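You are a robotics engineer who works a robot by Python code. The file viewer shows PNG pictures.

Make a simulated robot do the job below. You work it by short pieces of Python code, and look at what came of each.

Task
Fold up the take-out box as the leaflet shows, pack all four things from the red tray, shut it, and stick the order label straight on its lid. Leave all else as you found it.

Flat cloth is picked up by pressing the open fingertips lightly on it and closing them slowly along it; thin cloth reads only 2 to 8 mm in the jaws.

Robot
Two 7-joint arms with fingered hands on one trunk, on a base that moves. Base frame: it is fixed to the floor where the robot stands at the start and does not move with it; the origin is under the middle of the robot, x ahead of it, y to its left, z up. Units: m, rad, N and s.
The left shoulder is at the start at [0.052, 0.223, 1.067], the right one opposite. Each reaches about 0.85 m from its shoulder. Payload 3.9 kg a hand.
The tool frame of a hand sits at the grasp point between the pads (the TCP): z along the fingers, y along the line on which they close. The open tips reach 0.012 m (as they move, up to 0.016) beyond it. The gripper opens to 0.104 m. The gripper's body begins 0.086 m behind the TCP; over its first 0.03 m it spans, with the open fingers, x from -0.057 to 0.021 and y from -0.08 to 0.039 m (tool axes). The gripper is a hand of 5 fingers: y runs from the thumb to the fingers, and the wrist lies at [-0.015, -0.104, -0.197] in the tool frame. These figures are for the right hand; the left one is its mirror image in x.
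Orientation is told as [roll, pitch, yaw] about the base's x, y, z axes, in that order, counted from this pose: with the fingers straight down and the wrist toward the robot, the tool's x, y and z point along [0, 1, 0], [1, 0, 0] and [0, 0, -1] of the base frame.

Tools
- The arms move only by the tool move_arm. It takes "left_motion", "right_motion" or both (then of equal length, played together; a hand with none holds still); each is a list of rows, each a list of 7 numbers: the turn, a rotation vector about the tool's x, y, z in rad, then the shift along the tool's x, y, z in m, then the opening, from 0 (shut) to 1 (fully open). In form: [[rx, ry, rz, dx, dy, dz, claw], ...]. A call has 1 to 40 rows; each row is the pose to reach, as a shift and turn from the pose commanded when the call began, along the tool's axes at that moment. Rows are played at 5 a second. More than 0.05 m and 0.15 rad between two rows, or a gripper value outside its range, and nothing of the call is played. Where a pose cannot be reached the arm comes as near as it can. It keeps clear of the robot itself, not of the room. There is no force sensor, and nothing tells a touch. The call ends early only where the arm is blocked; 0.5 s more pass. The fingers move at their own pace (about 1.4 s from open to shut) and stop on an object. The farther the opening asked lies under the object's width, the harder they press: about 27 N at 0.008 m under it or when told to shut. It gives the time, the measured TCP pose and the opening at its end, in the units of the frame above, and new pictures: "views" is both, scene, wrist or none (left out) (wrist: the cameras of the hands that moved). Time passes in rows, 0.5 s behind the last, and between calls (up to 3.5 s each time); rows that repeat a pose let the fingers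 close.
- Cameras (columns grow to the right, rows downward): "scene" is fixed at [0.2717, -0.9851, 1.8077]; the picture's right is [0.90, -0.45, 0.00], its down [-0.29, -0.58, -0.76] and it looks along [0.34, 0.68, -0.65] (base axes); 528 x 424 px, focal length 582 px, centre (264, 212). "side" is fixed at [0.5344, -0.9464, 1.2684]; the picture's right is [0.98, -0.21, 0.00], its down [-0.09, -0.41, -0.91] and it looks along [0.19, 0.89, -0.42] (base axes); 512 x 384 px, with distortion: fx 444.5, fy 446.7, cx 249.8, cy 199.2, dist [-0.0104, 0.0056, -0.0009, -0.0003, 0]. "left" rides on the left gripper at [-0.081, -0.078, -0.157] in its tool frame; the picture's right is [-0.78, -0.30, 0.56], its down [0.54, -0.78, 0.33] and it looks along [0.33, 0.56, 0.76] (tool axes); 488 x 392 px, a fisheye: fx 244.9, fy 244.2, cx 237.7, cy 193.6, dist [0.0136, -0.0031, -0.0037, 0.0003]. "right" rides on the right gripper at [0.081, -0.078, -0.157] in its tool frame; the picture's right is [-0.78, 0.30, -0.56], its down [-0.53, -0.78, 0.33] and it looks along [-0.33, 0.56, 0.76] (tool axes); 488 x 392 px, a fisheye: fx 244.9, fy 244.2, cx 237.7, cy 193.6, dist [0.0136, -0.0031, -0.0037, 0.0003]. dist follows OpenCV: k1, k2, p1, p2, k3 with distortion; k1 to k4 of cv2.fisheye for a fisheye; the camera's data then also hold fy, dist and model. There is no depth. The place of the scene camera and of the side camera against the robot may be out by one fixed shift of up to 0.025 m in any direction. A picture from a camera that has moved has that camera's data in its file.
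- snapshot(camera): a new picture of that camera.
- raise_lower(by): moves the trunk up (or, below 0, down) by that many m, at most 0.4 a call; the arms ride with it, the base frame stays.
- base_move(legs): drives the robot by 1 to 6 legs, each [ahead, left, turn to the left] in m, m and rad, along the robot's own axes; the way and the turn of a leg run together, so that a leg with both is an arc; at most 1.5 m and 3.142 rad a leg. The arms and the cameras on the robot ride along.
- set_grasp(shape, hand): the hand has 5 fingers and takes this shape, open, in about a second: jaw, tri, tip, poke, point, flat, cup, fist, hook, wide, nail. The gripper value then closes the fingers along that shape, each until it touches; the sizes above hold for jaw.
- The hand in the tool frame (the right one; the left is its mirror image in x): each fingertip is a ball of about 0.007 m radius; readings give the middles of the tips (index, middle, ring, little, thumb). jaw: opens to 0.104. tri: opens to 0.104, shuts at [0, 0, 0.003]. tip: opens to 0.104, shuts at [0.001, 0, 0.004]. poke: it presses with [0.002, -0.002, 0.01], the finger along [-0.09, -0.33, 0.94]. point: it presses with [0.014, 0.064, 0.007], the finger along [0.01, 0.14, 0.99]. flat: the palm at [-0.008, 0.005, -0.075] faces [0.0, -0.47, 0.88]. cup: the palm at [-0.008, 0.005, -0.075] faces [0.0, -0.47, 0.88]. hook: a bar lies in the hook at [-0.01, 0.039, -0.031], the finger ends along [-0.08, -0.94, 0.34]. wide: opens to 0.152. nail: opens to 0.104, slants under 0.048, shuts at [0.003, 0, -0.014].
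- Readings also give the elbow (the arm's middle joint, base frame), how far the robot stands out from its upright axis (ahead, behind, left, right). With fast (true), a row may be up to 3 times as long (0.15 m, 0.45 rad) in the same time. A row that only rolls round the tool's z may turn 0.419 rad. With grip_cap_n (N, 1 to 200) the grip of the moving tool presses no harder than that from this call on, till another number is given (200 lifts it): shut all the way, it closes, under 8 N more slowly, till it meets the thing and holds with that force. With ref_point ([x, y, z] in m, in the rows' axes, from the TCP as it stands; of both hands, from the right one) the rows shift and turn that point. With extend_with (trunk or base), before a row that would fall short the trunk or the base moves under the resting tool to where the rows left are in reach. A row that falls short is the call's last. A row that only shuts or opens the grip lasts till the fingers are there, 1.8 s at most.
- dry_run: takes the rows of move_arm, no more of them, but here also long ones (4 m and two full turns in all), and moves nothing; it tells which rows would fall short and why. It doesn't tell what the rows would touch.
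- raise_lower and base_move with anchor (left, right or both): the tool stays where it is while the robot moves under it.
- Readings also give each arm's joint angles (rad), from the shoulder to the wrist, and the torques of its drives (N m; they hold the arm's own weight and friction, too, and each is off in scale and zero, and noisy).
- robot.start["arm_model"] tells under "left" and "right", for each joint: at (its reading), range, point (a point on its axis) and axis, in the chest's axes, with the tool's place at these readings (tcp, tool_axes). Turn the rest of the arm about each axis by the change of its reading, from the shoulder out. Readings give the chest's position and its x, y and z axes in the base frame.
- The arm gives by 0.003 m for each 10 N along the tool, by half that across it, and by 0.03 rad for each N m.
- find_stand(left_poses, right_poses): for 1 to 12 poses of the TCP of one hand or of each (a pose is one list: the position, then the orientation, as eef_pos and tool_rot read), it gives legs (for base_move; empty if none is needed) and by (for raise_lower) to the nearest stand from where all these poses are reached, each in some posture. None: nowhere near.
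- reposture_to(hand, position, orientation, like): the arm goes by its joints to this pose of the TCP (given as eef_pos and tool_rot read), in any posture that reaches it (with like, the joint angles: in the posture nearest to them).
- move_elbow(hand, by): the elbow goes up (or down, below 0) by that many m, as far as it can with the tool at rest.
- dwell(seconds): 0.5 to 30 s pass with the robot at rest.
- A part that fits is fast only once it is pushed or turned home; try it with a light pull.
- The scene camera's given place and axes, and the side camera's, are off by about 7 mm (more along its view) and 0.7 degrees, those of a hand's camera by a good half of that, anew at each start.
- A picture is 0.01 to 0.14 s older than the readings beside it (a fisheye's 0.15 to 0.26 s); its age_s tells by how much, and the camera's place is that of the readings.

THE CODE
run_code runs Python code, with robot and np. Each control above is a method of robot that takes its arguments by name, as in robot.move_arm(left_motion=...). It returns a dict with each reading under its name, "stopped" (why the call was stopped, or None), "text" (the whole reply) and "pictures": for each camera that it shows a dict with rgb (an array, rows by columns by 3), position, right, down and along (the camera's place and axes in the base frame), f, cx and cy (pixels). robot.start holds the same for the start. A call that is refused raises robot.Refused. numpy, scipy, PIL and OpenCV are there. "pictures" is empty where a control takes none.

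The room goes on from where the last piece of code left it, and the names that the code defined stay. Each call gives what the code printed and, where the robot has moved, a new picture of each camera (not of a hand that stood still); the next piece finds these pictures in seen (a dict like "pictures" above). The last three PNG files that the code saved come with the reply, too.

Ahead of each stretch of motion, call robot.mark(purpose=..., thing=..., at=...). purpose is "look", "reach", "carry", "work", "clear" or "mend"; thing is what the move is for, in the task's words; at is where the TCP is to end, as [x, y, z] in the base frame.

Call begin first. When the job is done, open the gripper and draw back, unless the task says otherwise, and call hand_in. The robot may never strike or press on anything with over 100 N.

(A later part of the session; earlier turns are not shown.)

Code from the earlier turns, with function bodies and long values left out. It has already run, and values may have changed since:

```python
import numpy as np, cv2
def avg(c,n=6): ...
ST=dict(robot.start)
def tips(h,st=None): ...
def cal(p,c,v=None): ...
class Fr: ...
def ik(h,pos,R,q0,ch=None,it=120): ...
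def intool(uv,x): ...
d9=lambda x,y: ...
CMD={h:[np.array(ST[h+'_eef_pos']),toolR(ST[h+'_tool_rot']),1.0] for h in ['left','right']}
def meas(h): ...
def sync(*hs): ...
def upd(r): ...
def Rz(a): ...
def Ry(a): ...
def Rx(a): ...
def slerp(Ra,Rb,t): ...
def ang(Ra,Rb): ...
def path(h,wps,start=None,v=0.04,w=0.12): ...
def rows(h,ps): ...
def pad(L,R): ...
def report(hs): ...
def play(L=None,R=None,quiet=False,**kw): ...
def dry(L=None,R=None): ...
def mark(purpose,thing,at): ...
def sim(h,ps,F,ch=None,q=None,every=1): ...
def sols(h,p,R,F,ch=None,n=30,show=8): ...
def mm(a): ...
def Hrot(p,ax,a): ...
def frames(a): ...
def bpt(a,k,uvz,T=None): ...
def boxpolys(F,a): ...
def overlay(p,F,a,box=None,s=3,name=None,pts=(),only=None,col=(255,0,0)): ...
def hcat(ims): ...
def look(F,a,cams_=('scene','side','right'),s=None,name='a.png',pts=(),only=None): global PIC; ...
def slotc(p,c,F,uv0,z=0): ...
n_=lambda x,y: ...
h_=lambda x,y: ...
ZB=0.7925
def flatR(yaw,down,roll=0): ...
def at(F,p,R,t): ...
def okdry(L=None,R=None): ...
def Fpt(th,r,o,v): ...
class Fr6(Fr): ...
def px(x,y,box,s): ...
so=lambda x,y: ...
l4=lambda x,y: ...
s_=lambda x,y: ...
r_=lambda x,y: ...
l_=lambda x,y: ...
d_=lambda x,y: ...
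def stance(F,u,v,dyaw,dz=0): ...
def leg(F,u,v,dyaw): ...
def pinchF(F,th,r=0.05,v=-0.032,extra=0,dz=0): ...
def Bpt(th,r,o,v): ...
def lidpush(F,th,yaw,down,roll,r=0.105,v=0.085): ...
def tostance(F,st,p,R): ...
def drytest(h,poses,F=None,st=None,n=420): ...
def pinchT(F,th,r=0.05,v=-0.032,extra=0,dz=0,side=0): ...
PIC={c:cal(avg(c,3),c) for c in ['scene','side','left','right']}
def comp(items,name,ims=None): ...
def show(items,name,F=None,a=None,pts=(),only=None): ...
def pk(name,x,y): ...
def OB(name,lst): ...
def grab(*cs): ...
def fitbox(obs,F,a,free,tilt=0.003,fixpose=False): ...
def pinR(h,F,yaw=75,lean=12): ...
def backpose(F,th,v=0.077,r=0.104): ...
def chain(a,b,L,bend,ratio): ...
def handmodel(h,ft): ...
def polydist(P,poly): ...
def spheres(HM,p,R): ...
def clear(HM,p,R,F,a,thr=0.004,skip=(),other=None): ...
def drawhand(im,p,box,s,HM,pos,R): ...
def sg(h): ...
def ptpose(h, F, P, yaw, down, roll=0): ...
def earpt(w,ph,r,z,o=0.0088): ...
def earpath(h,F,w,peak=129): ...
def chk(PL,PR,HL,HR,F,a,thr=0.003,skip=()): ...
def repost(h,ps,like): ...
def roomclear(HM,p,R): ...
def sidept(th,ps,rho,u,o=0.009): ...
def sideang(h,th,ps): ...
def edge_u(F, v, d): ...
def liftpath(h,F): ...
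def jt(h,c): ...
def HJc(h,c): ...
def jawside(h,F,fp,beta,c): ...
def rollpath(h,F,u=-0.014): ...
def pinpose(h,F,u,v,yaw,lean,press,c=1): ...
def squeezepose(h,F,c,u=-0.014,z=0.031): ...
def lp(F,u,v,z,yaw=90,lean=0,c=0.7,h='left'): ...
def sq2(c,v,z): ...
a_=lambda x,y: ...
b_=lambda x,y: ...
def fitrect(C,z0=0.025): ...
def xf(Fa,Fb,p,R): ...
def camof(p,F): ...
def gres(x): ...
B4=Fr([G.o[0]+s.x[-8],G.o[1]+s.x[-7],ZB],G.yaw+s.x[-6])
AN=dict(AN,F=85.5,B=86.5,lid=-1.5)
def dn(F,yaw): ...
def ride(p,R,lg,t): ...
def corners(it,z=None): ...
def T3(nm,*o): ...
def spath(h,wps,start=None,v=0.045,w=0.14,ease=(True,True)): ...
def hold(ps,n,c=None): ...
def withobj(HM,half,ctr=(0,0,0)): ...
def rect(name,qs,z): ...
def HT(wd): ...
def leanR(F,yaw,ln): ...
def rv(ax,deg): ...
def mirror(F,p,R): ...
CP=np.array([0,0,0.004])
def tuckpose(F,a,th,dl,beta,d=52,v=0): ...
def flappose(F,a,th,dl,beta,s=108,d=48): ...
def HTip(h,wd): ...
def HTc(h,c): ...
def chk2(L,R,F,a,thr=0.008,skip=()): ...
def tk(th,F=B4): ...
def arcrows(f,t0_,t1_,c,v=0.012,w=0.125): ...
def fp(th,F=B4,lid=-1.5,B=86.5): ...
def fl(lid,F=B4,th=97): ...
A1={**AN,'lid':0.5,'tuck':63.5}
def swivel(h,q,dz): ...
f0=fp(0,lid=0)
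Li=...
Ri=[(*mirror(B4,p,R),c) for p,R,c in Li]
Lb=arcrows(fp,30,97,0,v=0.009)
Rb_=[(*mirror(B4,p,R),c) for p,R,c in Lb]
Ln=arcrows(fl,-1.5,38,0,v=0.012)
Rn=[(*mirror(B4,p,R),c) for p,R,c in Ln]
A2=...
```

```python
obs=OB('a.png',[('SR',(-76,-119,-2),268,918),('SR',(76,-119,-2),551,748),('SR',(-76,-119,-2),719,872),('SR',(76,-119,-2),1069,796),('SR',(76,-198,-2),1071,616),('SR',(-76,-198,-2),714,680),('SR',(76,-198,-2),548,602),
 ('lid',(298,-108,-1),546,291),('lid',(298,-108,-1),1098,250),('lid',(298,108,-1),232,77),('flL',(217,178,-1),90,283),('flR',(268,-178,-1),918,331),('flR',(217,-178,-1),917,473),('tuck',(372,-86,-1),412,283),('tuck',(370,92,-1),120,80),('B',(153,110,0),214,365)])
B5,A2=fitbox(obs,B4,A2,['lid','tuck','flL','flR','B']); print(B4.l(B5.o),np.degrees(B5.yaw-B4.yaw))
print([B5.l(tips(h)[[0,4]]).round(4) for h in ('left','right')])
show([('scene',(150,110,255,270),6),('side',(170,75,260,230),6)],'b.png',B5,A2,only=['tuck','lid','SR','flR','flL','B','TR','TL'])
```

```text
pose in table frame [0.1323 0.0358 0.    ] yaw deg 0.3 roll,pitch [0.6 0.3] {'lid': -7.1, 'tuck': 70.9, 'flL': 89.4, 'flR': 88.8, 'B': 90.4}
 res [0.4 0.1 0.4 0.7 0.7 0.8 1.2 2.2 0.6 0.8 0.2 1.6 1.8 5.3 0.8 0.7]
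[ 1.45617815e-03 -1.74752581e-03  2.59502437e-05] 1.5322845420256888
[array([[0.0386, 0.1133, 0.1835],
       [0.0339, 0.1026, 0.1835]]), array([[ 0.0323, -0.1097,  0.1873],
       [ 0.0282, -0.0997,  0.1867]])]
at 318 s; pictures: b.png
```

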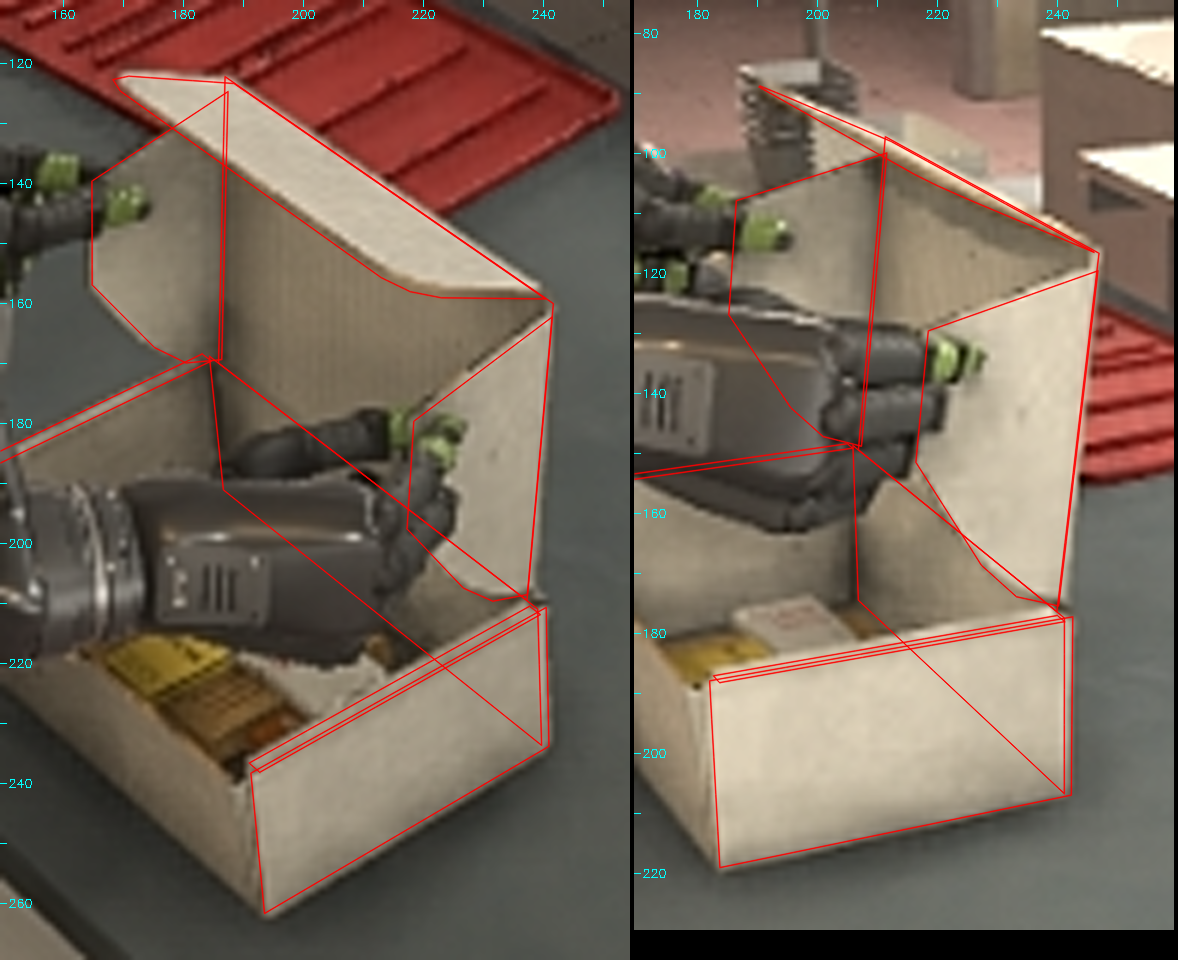

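```python
B5=Fr6(np.r_[B5.o[:2],ZB],B5.yaw,0,0)
A2={**AN,'lid':-1.5,'B':86.5,'tuck':66,'flL':95,'flR':95}
def hinge(a): return bpt(a,'B',(153,0,-1))
def lidmove(F,P,a0,a1):   # carry a point that rides with the lid
    T0=frames(a0)['lid'];T1=frames(a1)['lid']; return F.w((T1@np.linalg.inv(T0)@np.r_[F.l(P),1])[:3])
def al(lid): return {**A2,'lid':lid,'B':np.interp(lid,[-1.5,15],[86.5,89])}
rowsLR={}
for h,g in (('left',1),('right',-1)):
    p,R,c=CMD[h]; P=p+R@CP; Pl=B5.l(P); print(h,Pl.round(4)); Pl[1]=g*0.0965; P1=B5.w(Pl)
    rowsLR[h]=[(P1-R@CP,R,0)]+[(lidmove(B5,P1,A2,al(l))-R@CP,R,0) for l in (2,7,13,19,25,30,34,37)]
chk2(rowsLR['left'][-1:],rowsLR['right'][-1:],B5,al(37),thr=0.01)
if okdry(rowsLR['left'],rowsLR['right']):
    mark('work','lid',rowsLR['left'][-1][0]); play(rowsLR['left'],rowsLR['right'])
    print([B5.l(tips(h)[[0,4]]).round(4) for h in ('left','right')])
    A3=al(37); grab(); show([('scene',(130,110,255,270),5),('side',(150,85,260,230),6)],'a.png',B5,A3,only=['tuck','lid','SR','flR','flL','B'])
    show([('left',(60,100,380,392),2),('right',(108,100,428,392),2)],'b.png')
```

```text
left [0.0396 0.1032 0.1839]
right [ 0.0341 -0.1017  0.1839]
0 L {'flL:indexM': 6, 'flL:indexT': -8, 'flL:middleM': 9, 'flL:middleT': 9, 'flL:thumbT': 5} R {'flR:indexM': 6, 'flR:indexT': -8, 'flR:thumbT': 5} 0.225 0.29
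left pos [0.5674 0.2132 0.9292] err mm [-3.7  4.6  4.6] rot err [ 0.003 -0.014  0.023] w 0.0 q [ 0.3   0.26 -0.83  1.94 -0.94 -1.32  2.69]
right pos [0.616  0.0125 0.9247] err mm [-1.8 -6.   3.7] rot err [ 0.005 -0.015 -0.021] w 0.0 q [ 0.27  0.26 -0.79  1.93 -0.95 -1.28  2.68]
[array([[-0.0234,  0.1074,  0.138 ],
       [-0.0304,  0.096 ,  0.1364]]), array([[-0.0307, -0.1055,  0.1334],
       [-0.0357, -0.0946,  0.1343]])]
at 320 s; pictures: scene, right, left, side, a.png, b.png
```

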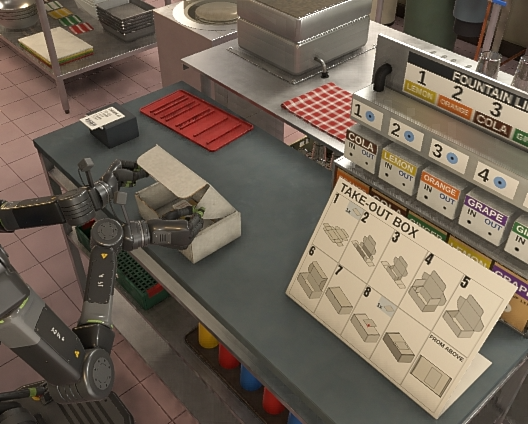

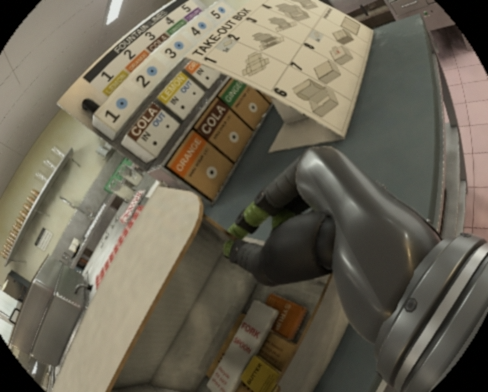

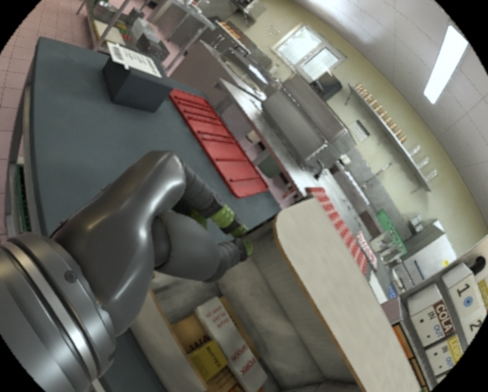

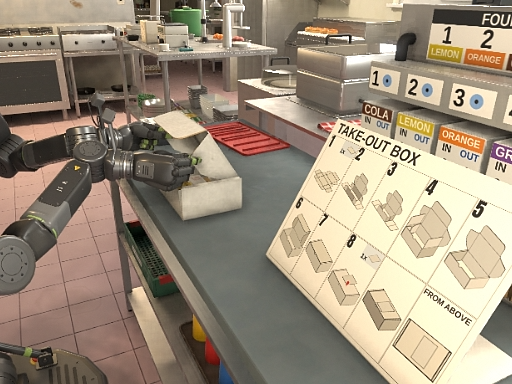

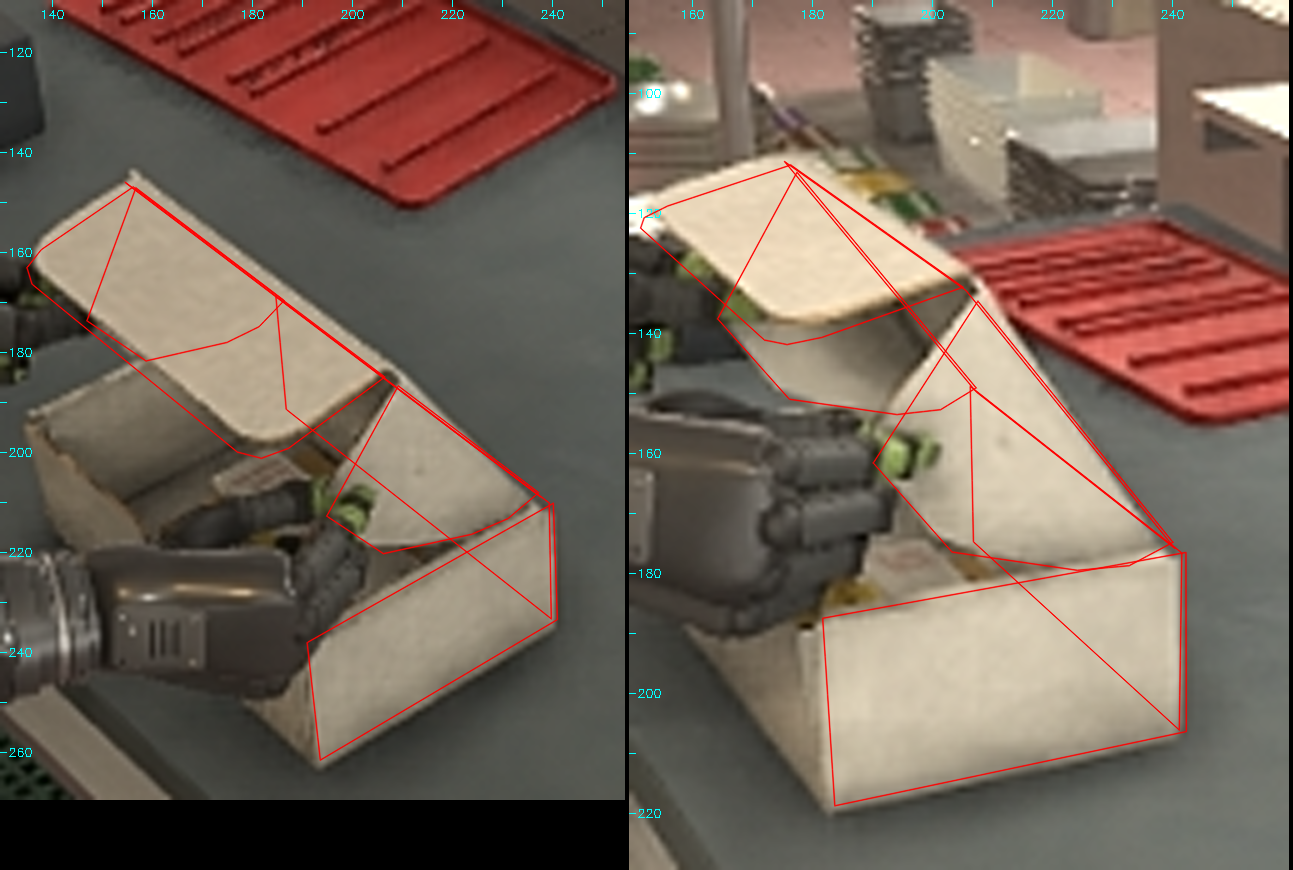

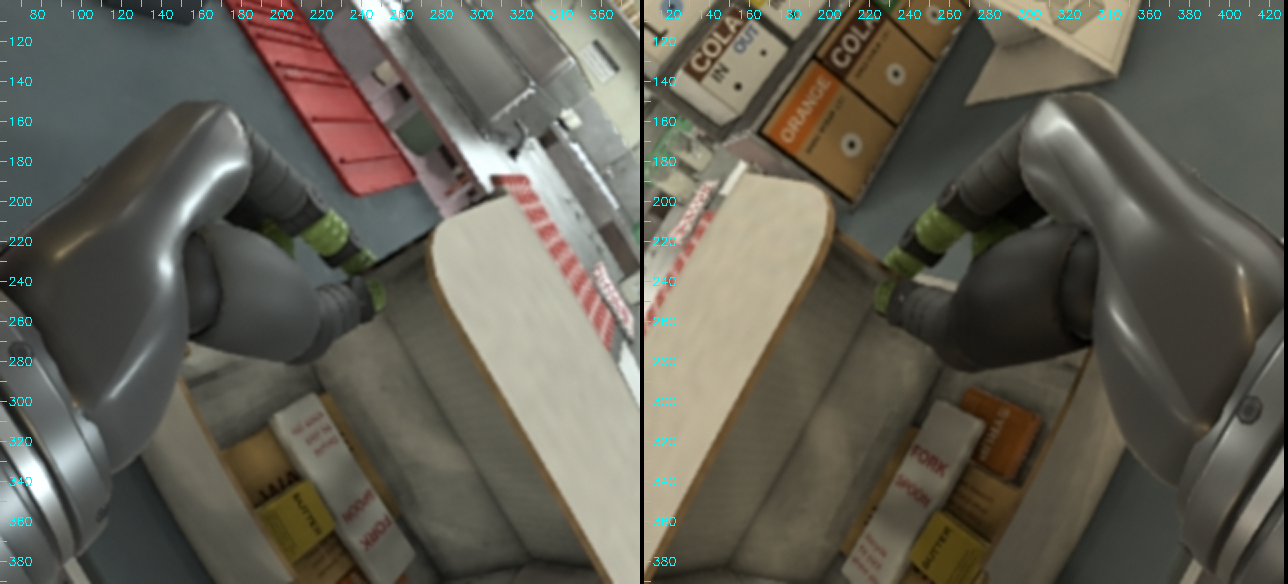

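```python
def HM_now(h): return handmodel(h,ST[h+'_fingertips'])
for dl in (0,5,8,11):
  for pitch in (0,6):
    out=[]
    for h in ('left','right'):
        p,R=meas(h); P=lidmove(B5,p+R@CP,al(34),al(34+dl)); R=rv(B5.R[:,1],pitch)@R
        k=clear(HM_now(h),P-R@CP,R,B5,{**al(34+dl),'tuck':62},thr=0.016); g={}
        for kk,v in k.items():
            pn=kk.split(':')[0]
            if not pn.startswith('fl') and not pn.startswith('e'): g[pn]=min(g.get(pn,(99,'')),(v,kk.split(':')[1]))
        out.append(g)
    print(dl,pitch,out)
```

```text
0 0 [{}, {}]
0 6 [{}, {}]
5 0 [{'F': (15, 'littleM'), 'SL': (14, 'littleM'), 'TL': (15, 'littleM')}, {'F': (11, 'littleM'), 'SR': (10, 'littleP'), 'TR': (12, 'littleM'), 'IR': (16, 'littleM')}]
5 6 [{}, {'SR': (14, 'littleP'), 'TR': (16, 'littleP')}]
8 0 [{'F': (11, 'littleM'), 'SL': (10, 'littleM'), 'TL': (12, 'littleM'), 'IL': (16, 'littleM')}, {'F': (7, 'littleM'), 'SR': (8, 'littleM'), 'TR': (10, 'littleP'), 'IR': (14, 'littleM')}]
8 6 [{'F': (16, 'littleM'), 'tuck': (14, 'thumbP'), 'SL': (15, 'littleM'), 'TL': (16, 'littleP')}, {'F': (12, 'littleM'), 'SR': (12, 'littleM'), 'TR': (14, 'littleM')}]
11 0 [{'F': (8, 'littleM'), 'SL': (7, 'littleM'), 'TL': (10, 'littleM'), 'IL': (14, 'littleM')}, {'F': (5, 'littleM'), 'SR': (7, 'ringM'), 'TR': (9, 'ringM'), 'IR': (13, 'ringM')}]
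11 6 [{'F': (12, 'littleM'), 'tuck': (10, 'thumbP'), 'SL': (12, 'littleM'), 'TL': (14, 'littleM')}, {'F': (9, 'littleM'), 'tuck': (15, 'thumbP'), 'SR': (11, 'littleM'), 'TR': (13, 'littleM')}]
at 320 s; pictures: none, as the robot has not moved
```

```python
low={}
for h,g in (('left',1),('right',-1)):
    p,R,c=CMD[h]; P=p+R@CP; out=[]
    for dl,pt,vv in ((3.5,2,0.0965),(7,4,0.0975),(9,6,0.102),(9,6,0.1075)):
        Pl=B5.l(lidmove(B5,P,al(37),al(37+dl))); Pl[1]=g*vv; R_=rv(B5.R[:,1],pt)@R; out.append((B5.w(Pl)-R_@CP,R_,0))
    low[h]=out
def alA(alpha,th,B=89): return {**A2,'B':B,'lid':180-B-alpha,'tuck':th,'flL':89,'flR':89}
def cgrip(F,alpha,th,sf=75,d=48,v=-2,lean=0,B=89,gapf=0,gapt=0,r=7):
    a=alA(alpha,th,B); f=bpt(a,'lid',(153+sf,v,-2.4-r-gapf)); t=bpt(a,'tuck',(298+d,v,-2.4-r-gapt))
    y=f-t; L=np.linalg.norm(y); y/=L; x=np.array([0,1.,0]); R=F.R@np.array([x,y,np.cross(x,y)]).T@rv([0,1,0],-lean)
    return F.w((f+t)/2)-R@np.array([0,0,0.0038]),R,float(np.clip((L-0.015)/0.104,0,1))
q=np.array([1.0,0.4,-0.9,1.5,0.5,-1.6,1.2])
for alpha,th,gf in ((47,62,8),(40,72,0),(34,85,0),(33,101,0),(26,101,0)):
    p,R,c=cgrip(B5,alpha,th,gapf=gf,lean=0); q,e,pts_=ik('left',p,R,q); a=alA(alpha,th)
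    print(alpha,th,'c',round(c,2),'e%.3f'%e,q.round(2),'tcp',B5.l(p).round(3),'tip',bpt(a,'tuck',(372,0,-2.4)).round(4),clear(HJc('left',c),p,R,B5,a,thr=0.008,other=(HM_now('right'),*low['right'][-1][:2])))
print('front wall top inner',bpt(A2,'F',(-153,50,0)).round(4))
```

```text
47 62 c 0.95 e0.000 [ 1.24  0.09 -0.96  1.32  0.74 -1.79  0.92] tcp [-0.016 -0.002  0.164] tip [-0.0944  0.      0.1652] {'tuck:thumbT': 1}
40 72 c 0.88 e0.000 [ 1.16  0.15 -1.01  1.5   0.63 -1.75  1.01] tcp [-0.027 -0.002  0.145] tip [-0.0982  0.      0.1322] {'lid:indexT': 1, 'lid:middleT': 1, 'lid:ringT': 4, 'tuck:thumbT': 1}
34 85 c 0.81 e0.000 [ 1.09  0.21 -1.09  1.67  0.45 -1.68  1.11] tcp [-0.031 -0.002  0.13 ] tip [-0.0915  0.      0.1014] {'lid:indexT': 0, 'lid:middleT': 0, 'lid:ringT': 3, 'tuck:thumbT': 0}
33 101 c 0.72 e0.000 [ 1.06  0.23 -1.14  1.72  0.33 -1.63  1.16] tcp [-0.027 -0.002  0.124] tip [-0.0743  0.      0.0879] {'lid:indexT': 0, 'lid:middleT': -1, 'lid:ringT': 3, 'tuck:thumbT': -1}
26 101 c 0.72 e0.000 [ 1.01  0.26 -1.21  1.79  0.17 -1.59  1.23] tcp [-0.032 -0.002  0.111] tip [-0.0745  0.      0.0694] {'lid:indexT': 0, 'lid:middleT': -1, 'lid:ringT': 3, 'tuck:thumbT': -1, 'hand:cam-cam': 2}
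front wall top inner [-0.0797  0.05    0.0773]
at 320 s; pictures: none, as the robot has not moved
```

```python
p,R,_=low['left'][-1]; g0=cgrip(B5,47,62,gapf=8); pre=(g0[0]+[0,0,0.03]+B5.R@[0,0.01,0],g0[1],0.9)
Lo=[(p,R,0.2),(p+B5.R@[-0.016,0.002,0.001],R,0.22),(p+B5.R@[-0.034,0.008,0.002],R,0.22)]
Lo+=spath('left',[(B5.w([-0.075,0.165,0.135]),slerp(R,g0[1],0.15),0.3),(B5.w([-0.055,0.17,0.20]),slerp(R,g0[1],0.48),0.5),(B5.w([-0.03,0.09,0.225]),slerp(R,g0[1],0.82),0.8),pre],start=Lo[-1],v=0.04,ease=(False,True))
Rh=[low['right'][-1]]
print(len(Lo)); chk2(Lo,Rh,B5,alA(47,62),thr=0.012,skip=('flR:indexT','flR:thumbT','flR:indexM','flR:thumbM','flR:middleM','flR:middleT'))
sim('left',low['left']+Lo,B5,every=4); print(okdry(low['left']+Lo,low['right']))
```

```text
18
0 L {'F:littleM': 12, 'SL:littleM': 10, 'SL:littleT': 10, 'TL:littleM': 11, 'TL:littleT': 12, 'flL:indexT': 6, 'flL:thumbT': 9} R {'F:littleM': 8, 'F:littleT': 8, 'eFR:littleM': 9, 'eFR:littleT': 10, 'SR:ringM': 11, 'SR:ringT': 12, 'SR:littleM': 8, 'SR:littleT': 8, 'TR:ringM': 12, 'TR:littleM': 10, 'TR:littleT': 10} 0.215 0.28
1 L {'flL:indexT': 10, 'flL:thumbT': 9} R {'F:littleM': 8, 'F:littleT': 8, 'eFR:littleM': 9, 'eFR:littleT': 10, 'SR:ringM': 11, 'SR:ringT': 12, 'SR:littleM': 8, 'SR:littleT': 8, 'TR:ringM': 12, 'TR:littleM': 10, 'TR:littleT': 10} 0.215 0.283
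2 L {} R {'F:littleM': 8, 'F:littleT': 8, 'eFR:littleM': 9, 'eFR:littleT': 10, 'SR:ringM': 11, 'SR:ringT': 12, 'SR:littleM': 8, 'SR:littleT': 8, 'TR:ringM': 12, 'TR:littleM': 10, 'TR:littleT': 10} 0.215 0.283
3 L {} R {'F:littleM': 8, 'F:littleT': 8, 'eFR:littleM': 9, 'eFR:littleT': 10, 'SR:ringM': 11, 'SR:ringT': 12, 'SR:littleM': 8, 'SR:littleT': 8, 'TR:ringM': 12, 'TR:littleM': 10, 'TR:littleT': 10} 0.215 0.255
4 L {} R {'F:littleM': 8, 'F:littleT': 8, 'eFR:littleM': 9, 'eFR:littleT': 10, 'SR:ringM': 11, 'SR:ringT': 12, 'SR:littleM': 8, 'SR:littleT': 8, 'TR:ringM': 12, 'TR:littleM': 10, 'TR:littleT': 10} 0.215 0.239
5 L {} R {'F:littleM': 8, 'F:littleT': 8, 'eFR:littleM': 9, 'eFR:littleT': 10, 'SR:ringM': 11, 'SR:ringT': 12, 'SR:littleM': 8, 'SR:littleT': 8, 'TR:ringM': 12, 'TR:littleM': 10, 'TR:littleT': 10} 0.215 0.234
6 L {} R {'F:littleM': 8, 'F:littleT': 8, 'eFR:littleM': 9, 'eFR:littleT': 10, 'SR:ringM': 11, 'SR:ringT': 12, 'SR:littleM': 8, 'SR:littleT': 8, 'TR:ringM': 12, 'TR:littleM': 10, 'TR:littleT': 10} 0.215 0.233
7 L {} R {'F:littleM': 8, 'F:littleT': 8, 'eFR:littleM': 9, 'eFR:littleT': 10, 'SR:ringM': 11, 'SR:ringT': 12, 'SR:littleM': 8, 'SR:littleT': 8, 'TR:ringM': 12, 'TR:littleM': 10, 'TR:littleT': 10} 0.215 0.236
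8 L {} R {'F:littleM': 8, 'F:littleT': 8, 'eFR:littleM': 9, 'eFR:littleT': 10, 'SR:ringM': 11, 'SR:ringT': 12, 'SR:littleM': 8, 'SR:littleT': 8, 'TR:ringM': 12, 'TR:littleM': 10, 'TR:littleT': 10} 0.215 0.242
9 L {} R {'F:littleM': 8, 'F:littleT': 8, 'eFR:littleM': 9, 'eFR:littleT': 10, 'SR:ringM': 11, 'SR:ringT': 12, 'SR:littleM': 8, 'SR:littleT': 8, 'TR:ringM': 12, 'TR:littleM': 10, 'TR:littleT': 10} 0.215 0.248
10 L {} R {'F:littleM': 8, 'F:littleT': 8, 'eFR:littleM': 9, 'eFR:littleT': 10, 'SR:ringM': 11, 'SR:ringT': 12, 'SR:littleM': 8, 'SR:littleT': 8, 'TR:ringM': 12, 'TR:littleM': 10, 'TR:littleT': 10} 0.215 0.262
11 L {} R {'F:littleM': 8, 'F:littleT': 8, 'eFR:littleM': 9, 'eFR:littleT': 10, 'SR:ringM': 11, 'SR:ringT': 12, 'SR:littleM': 8, 'SR:littleT': 8, 'TR:ringM': 12, 'TR:littleM': 10, 'TR:littleT': 10} 0.215 0.282
12 L {} R {'F:littleM': 8, 'F:littleT': 8, 'eFR:littleM': 9, 'eFR:littleT': 10, 'SR:ringM': 11, 'SR:ringT': 12, 'SR:littleM': 8, 'SR:littleT': 8, 'TR:ringM': 12, 'TR:littleM': 10, 'TR:littleT': 10} 0.215 0.306
13 L {} R {'F:littleM': 8, 'F:littleT': 8, 'eFR:littleM': 9, 'eFR:littleT': 10, 'SR:ringM': 11, 'SR:ringT': 12, 'SR:littleM': 8, 'SR:littleT': 8, 'TR:ringM': 12, 'TR:littleM': 10, 'TR:littleT': 10} 0.215 0.331
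14 L {} R {'F:littleM': 8, 'F:littleT': 8, 'eFR:littleM': 9, 'eFR:littleT': 10, 'SR:ringM': 11, 'SR:ringT': 12, 'SR:littleM': 8, 'SR:littleT': 8, 'TR:ringM': 12, 'TR:littleM': 10, 'TR:littleT': 10} 0.215 0.357
15 L {} R {'F:littleM': 8, 'F:littleT': 8, 'eFR:littleM': 9, 'eFR:littleT': 10, 'SR:ringM': 11, 'SR:ringT': 12, 'SR:littleM': 8, 'SR:littleT': 8, 'TR:ringM': 12, 'TR:littleM': 10, 'TR:littleT': 10} 0.215 0.386
16 L {} R {'F:littleM': 8, 'F:littleT': 8, 'eFR:littleM': 9, 'eFR:littleT': 10, 'SR:ringM': 11, 'SR:ringT': 12, 'SR:littleM': 8, 'SR:littleT': 8, 'TR:ringM': 12, 'TR:littleM': 10, 'TR:littleT': 10} 0.215 0.405
17 L {} R {'F:littleM': 8, 'F:littleT': 8, 'eFR:littleM': 9, 'eFR:littleT': 10, 'SR:ringM': 11, 'SR:ringT': 12, 'SR:littleM': 8, 'SR:littleT': 8, 'TR:ringM': 12, 'TR:littleM': 10, 'TR:littleT': 10} 0.215 0.413
0 e0.000 [ 0.3   0.27 -0.82  1.93 -0.88 -1.31  2.66] tcp [-0.031  0.098  0.126] wr [-0.251  0.073  0.155] el [-0.428  0.307  0.077]
4 e0.000 [ 0.29  0.29 -0.8   1.97 -0.8  -1.34  2.61] tcp [-0.035  0.109  0.116] wr [-0.253  0.084  0.161] el [-0.431  0.315  0.078]
8 e0.000 [ 0.26  0.61 -0.73  2.27 -0.44 -1.36  2.37] tcp [-0.075  0.165  0.134] wr [-0.286  0.171  0.208] el [-0.446  0.412  0.116]
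12 e0.000 [ 0.68  0.78 -0.67  2.27  0.37 -1.5   1.83] tcp [-0.058  0.171  0.194] wr [-0.229  0.217  0.331] el [-0.363  0.455  0.199]
16 e0.000 [ 1.11  0.58 -0.81  1.94  0.78 -1.72  1.36] tcp [-0.037  0.121  0.222] wr [-0.143  0.169  0.414] el [-0.268  0.398  0.259]
20 e0.000 [ 1.34  0.19 -1.03  1.38  0.89 -1.79  1.  ] tcp [-0.017  0.017  0.199] wr [-0.058  0.035  0.418] el [-0.209  0.273  0.305]
21 e0.000 [ 1.35  0.15 -1.05  1.33  0.89 -1.78  0.97] tcp [-0.016  0.008  0.194] wr [-0.053  0.023  0.414] el [-0.208  0.261  0.308]
True
at 320 s; pictures: scene, side
```

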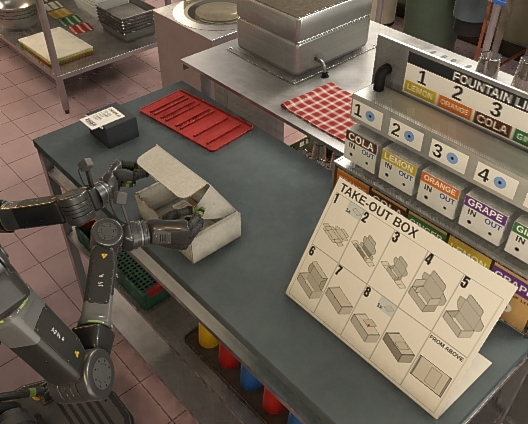

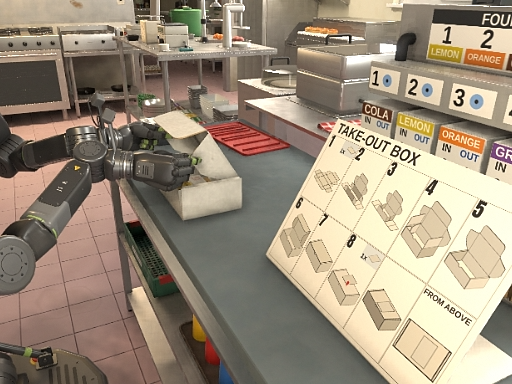

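```python
play(low['left'],low['right'])
print([B5.l(tips(h)[[0,4]]).round(4) for h in ('left','right')])
A3=alA(48,62); grab(); show([('scene',(125,130,255,270),5),('side',(145,100,260,230),6)],'a.png',B5,A3,only=['tuck','lid','SR','flR','flL'])
show([('left',(100,170,340,392),3),('right',(148,170,388,392),3)],'b.png')
```

```text
left pos [0.5589 0.216  0.9124] err mm [-2.4 -1.4  3.8] rot err [ 0.002 -0.019  0.014] w 0.0 q [ 0.28  0.28 -0.81  1.97 -0.83 -1.35  2.62]
right pos [0.6118 0.0027 0.9084] err mm [-2.5 -3.5  4. ] rot err [ 0.003 -0.013 -0.01 ] w 0.0 q [ 0.25  0.27 -0.76  1.97 -0.84 -1.31  2.59]
[array([[-0.0335,  0.1101,  0.1207],
       [-0.0385,  0.098 ,  0.1199]]), array([[-0.0376, -0.1129,  0.1168],
       [-0.0418, -0.1028,  0.117 ]])]
at 322 s; pictures: scene, right, left, side, a.png, b.png
```

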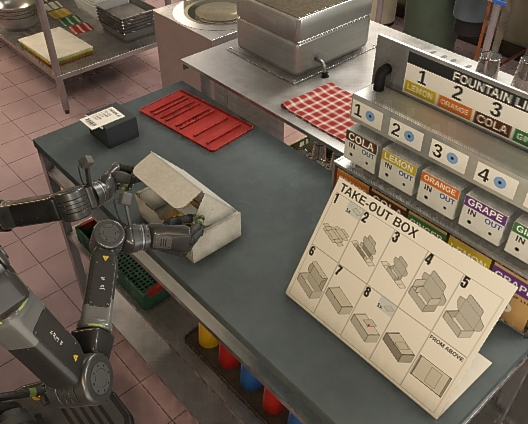

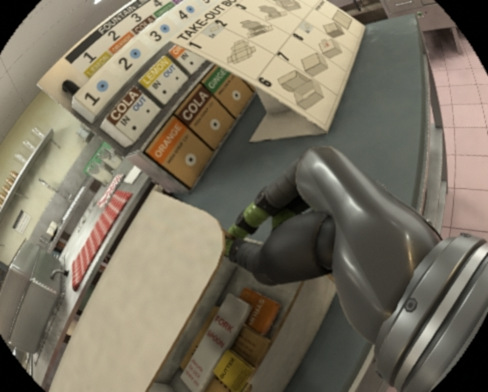

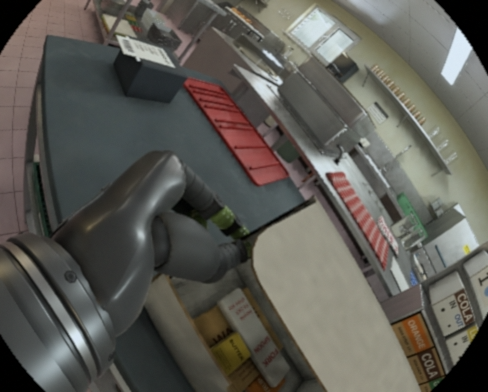

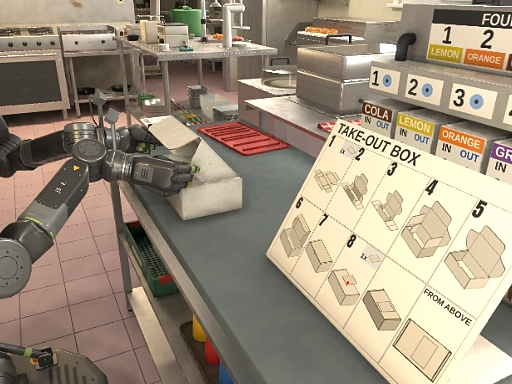

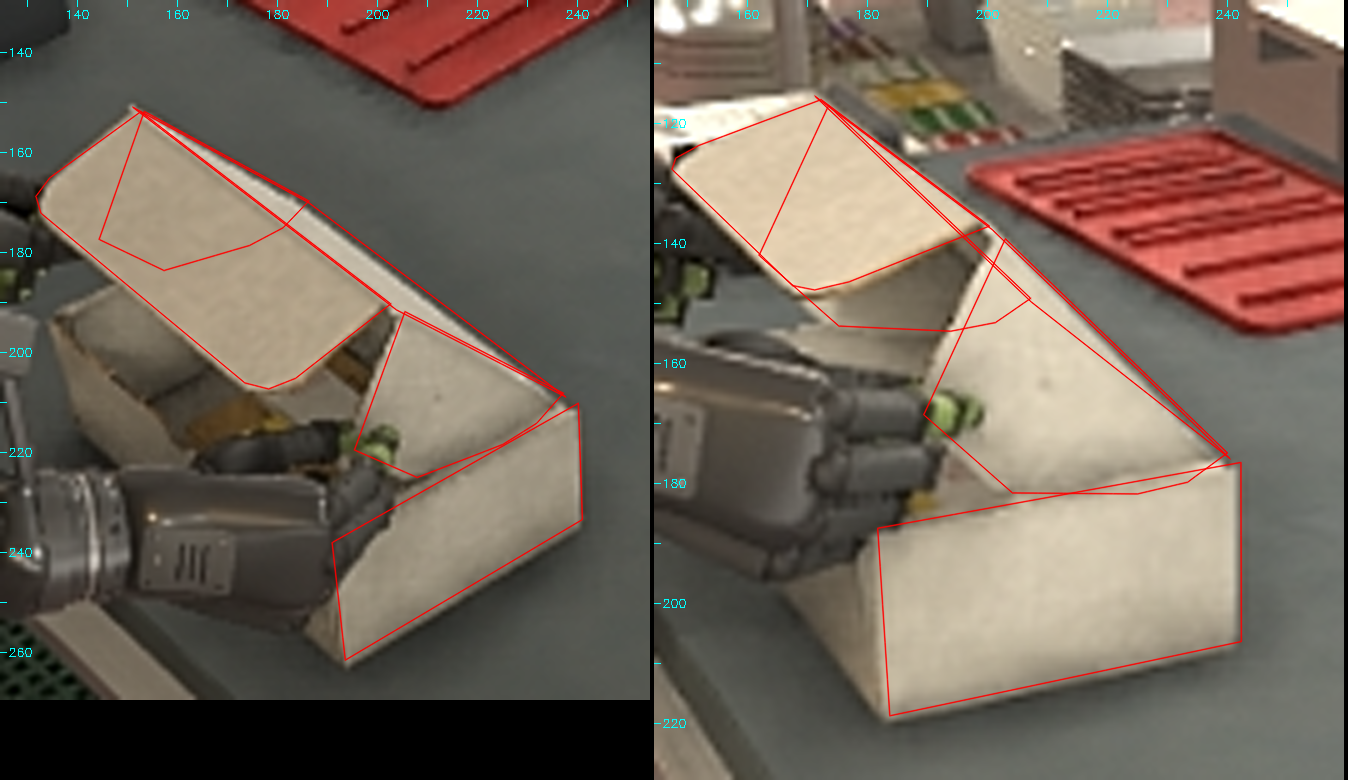

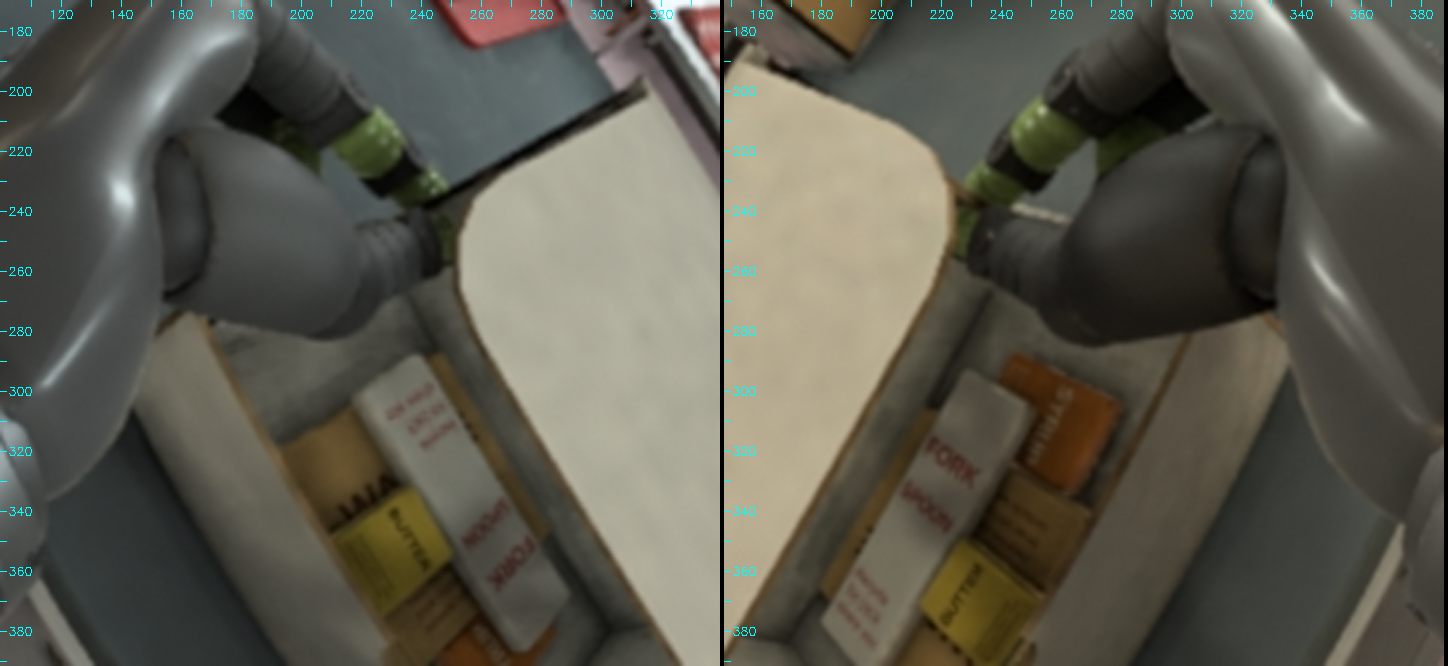

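```python
mark('reach','lid and its tuck',g0[0]); play([Lo[0]]+Lo)
upd(robot.set_grasp(shape='jaw',hand='left')); CMD['left'][2]=1.0; print(ST['left_fingertips'])
grab(); show([('scene',(125,130,255,270),5),('side',(145,100,260,230),6)],'a.png',B5,alA(47,63),only=['tuck','lid','SR','flR','flL'])
show([('left',(60,100,440,392),3)],'b.png',B5,alA(47,63),only=['tuck','lid','SR','F'])
```

```text
left pos [0.6047 0.1238 0.9845] err mm [-1.4 -1.1 -2.5] rot err [ 0.003 -0.001 -0.004] w 0.0946 q [ 1.38  0.17 -1.1   1.35  0.93 -1.76  1.01]
[[-0.0061, 0.0539, 0.0042], [0.011, 0.0518, 0.0048], [0.0283, 0.0543, 0.002], [0.0437, 0.0498, -0.0154], [0.0005, -0.0593, 0.002]]
at 328 s; pictures: scene, left, side, a.png, b.png
```

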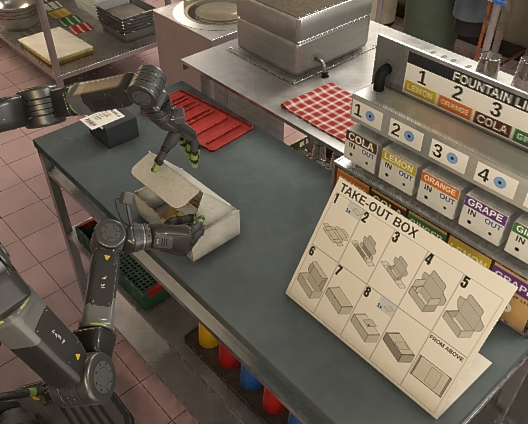

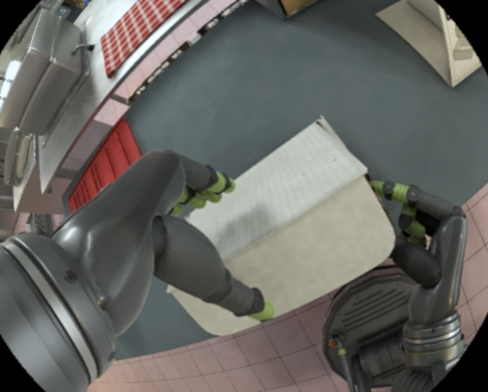

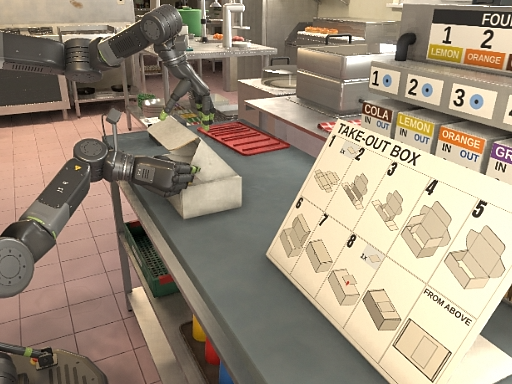

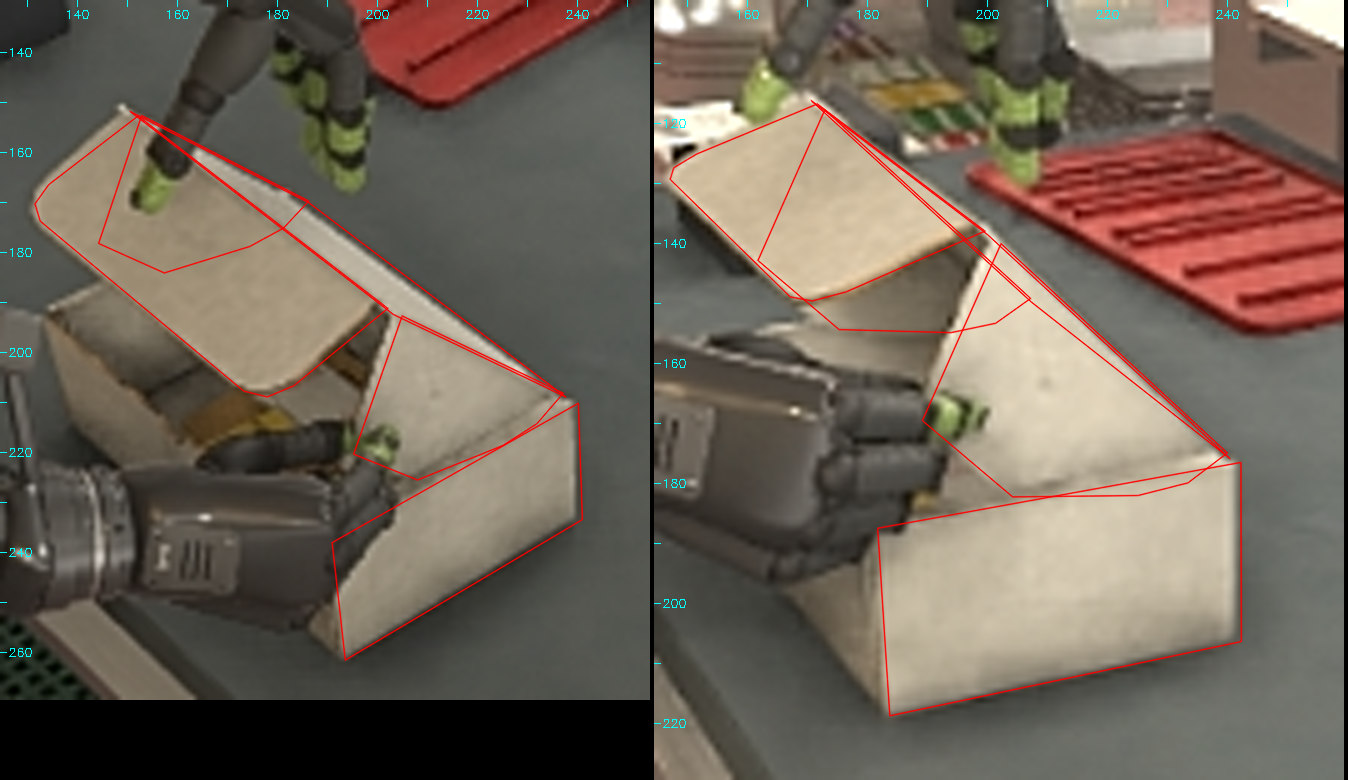

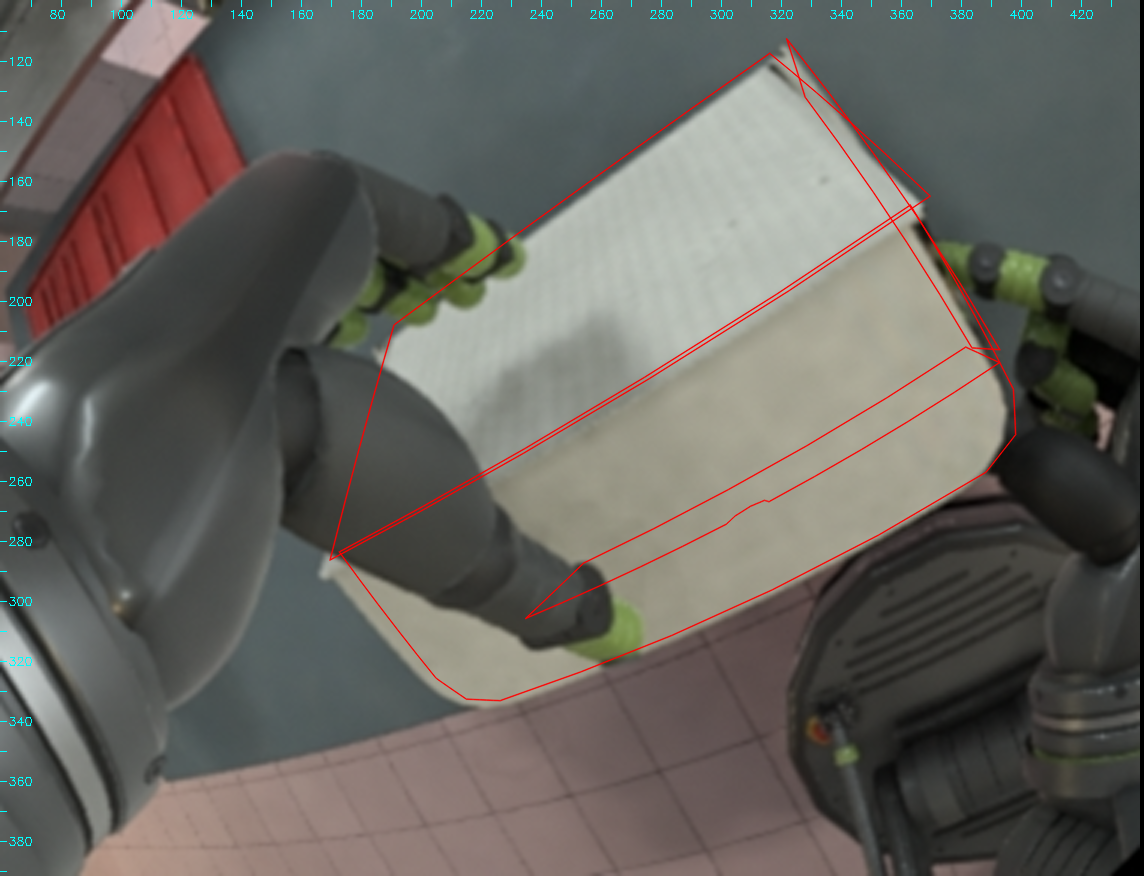

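```python
PIC['scene']=cal(avg('scene',6),'scene'); PIC['side']=cal(avg('side',6),'side')
show([('scene',(122,140,250,270),6),('side',(140,105,250,225),6)],'a.png')
show([('left',(150,100,410,350),4)],'b.png')
show([('right',(100,170,360,392),4)],'c.png',B5,alA(47,63),only=['tuck','F'])
```

```text
at 328 s; pictures: a.png, b.png, c.png
```

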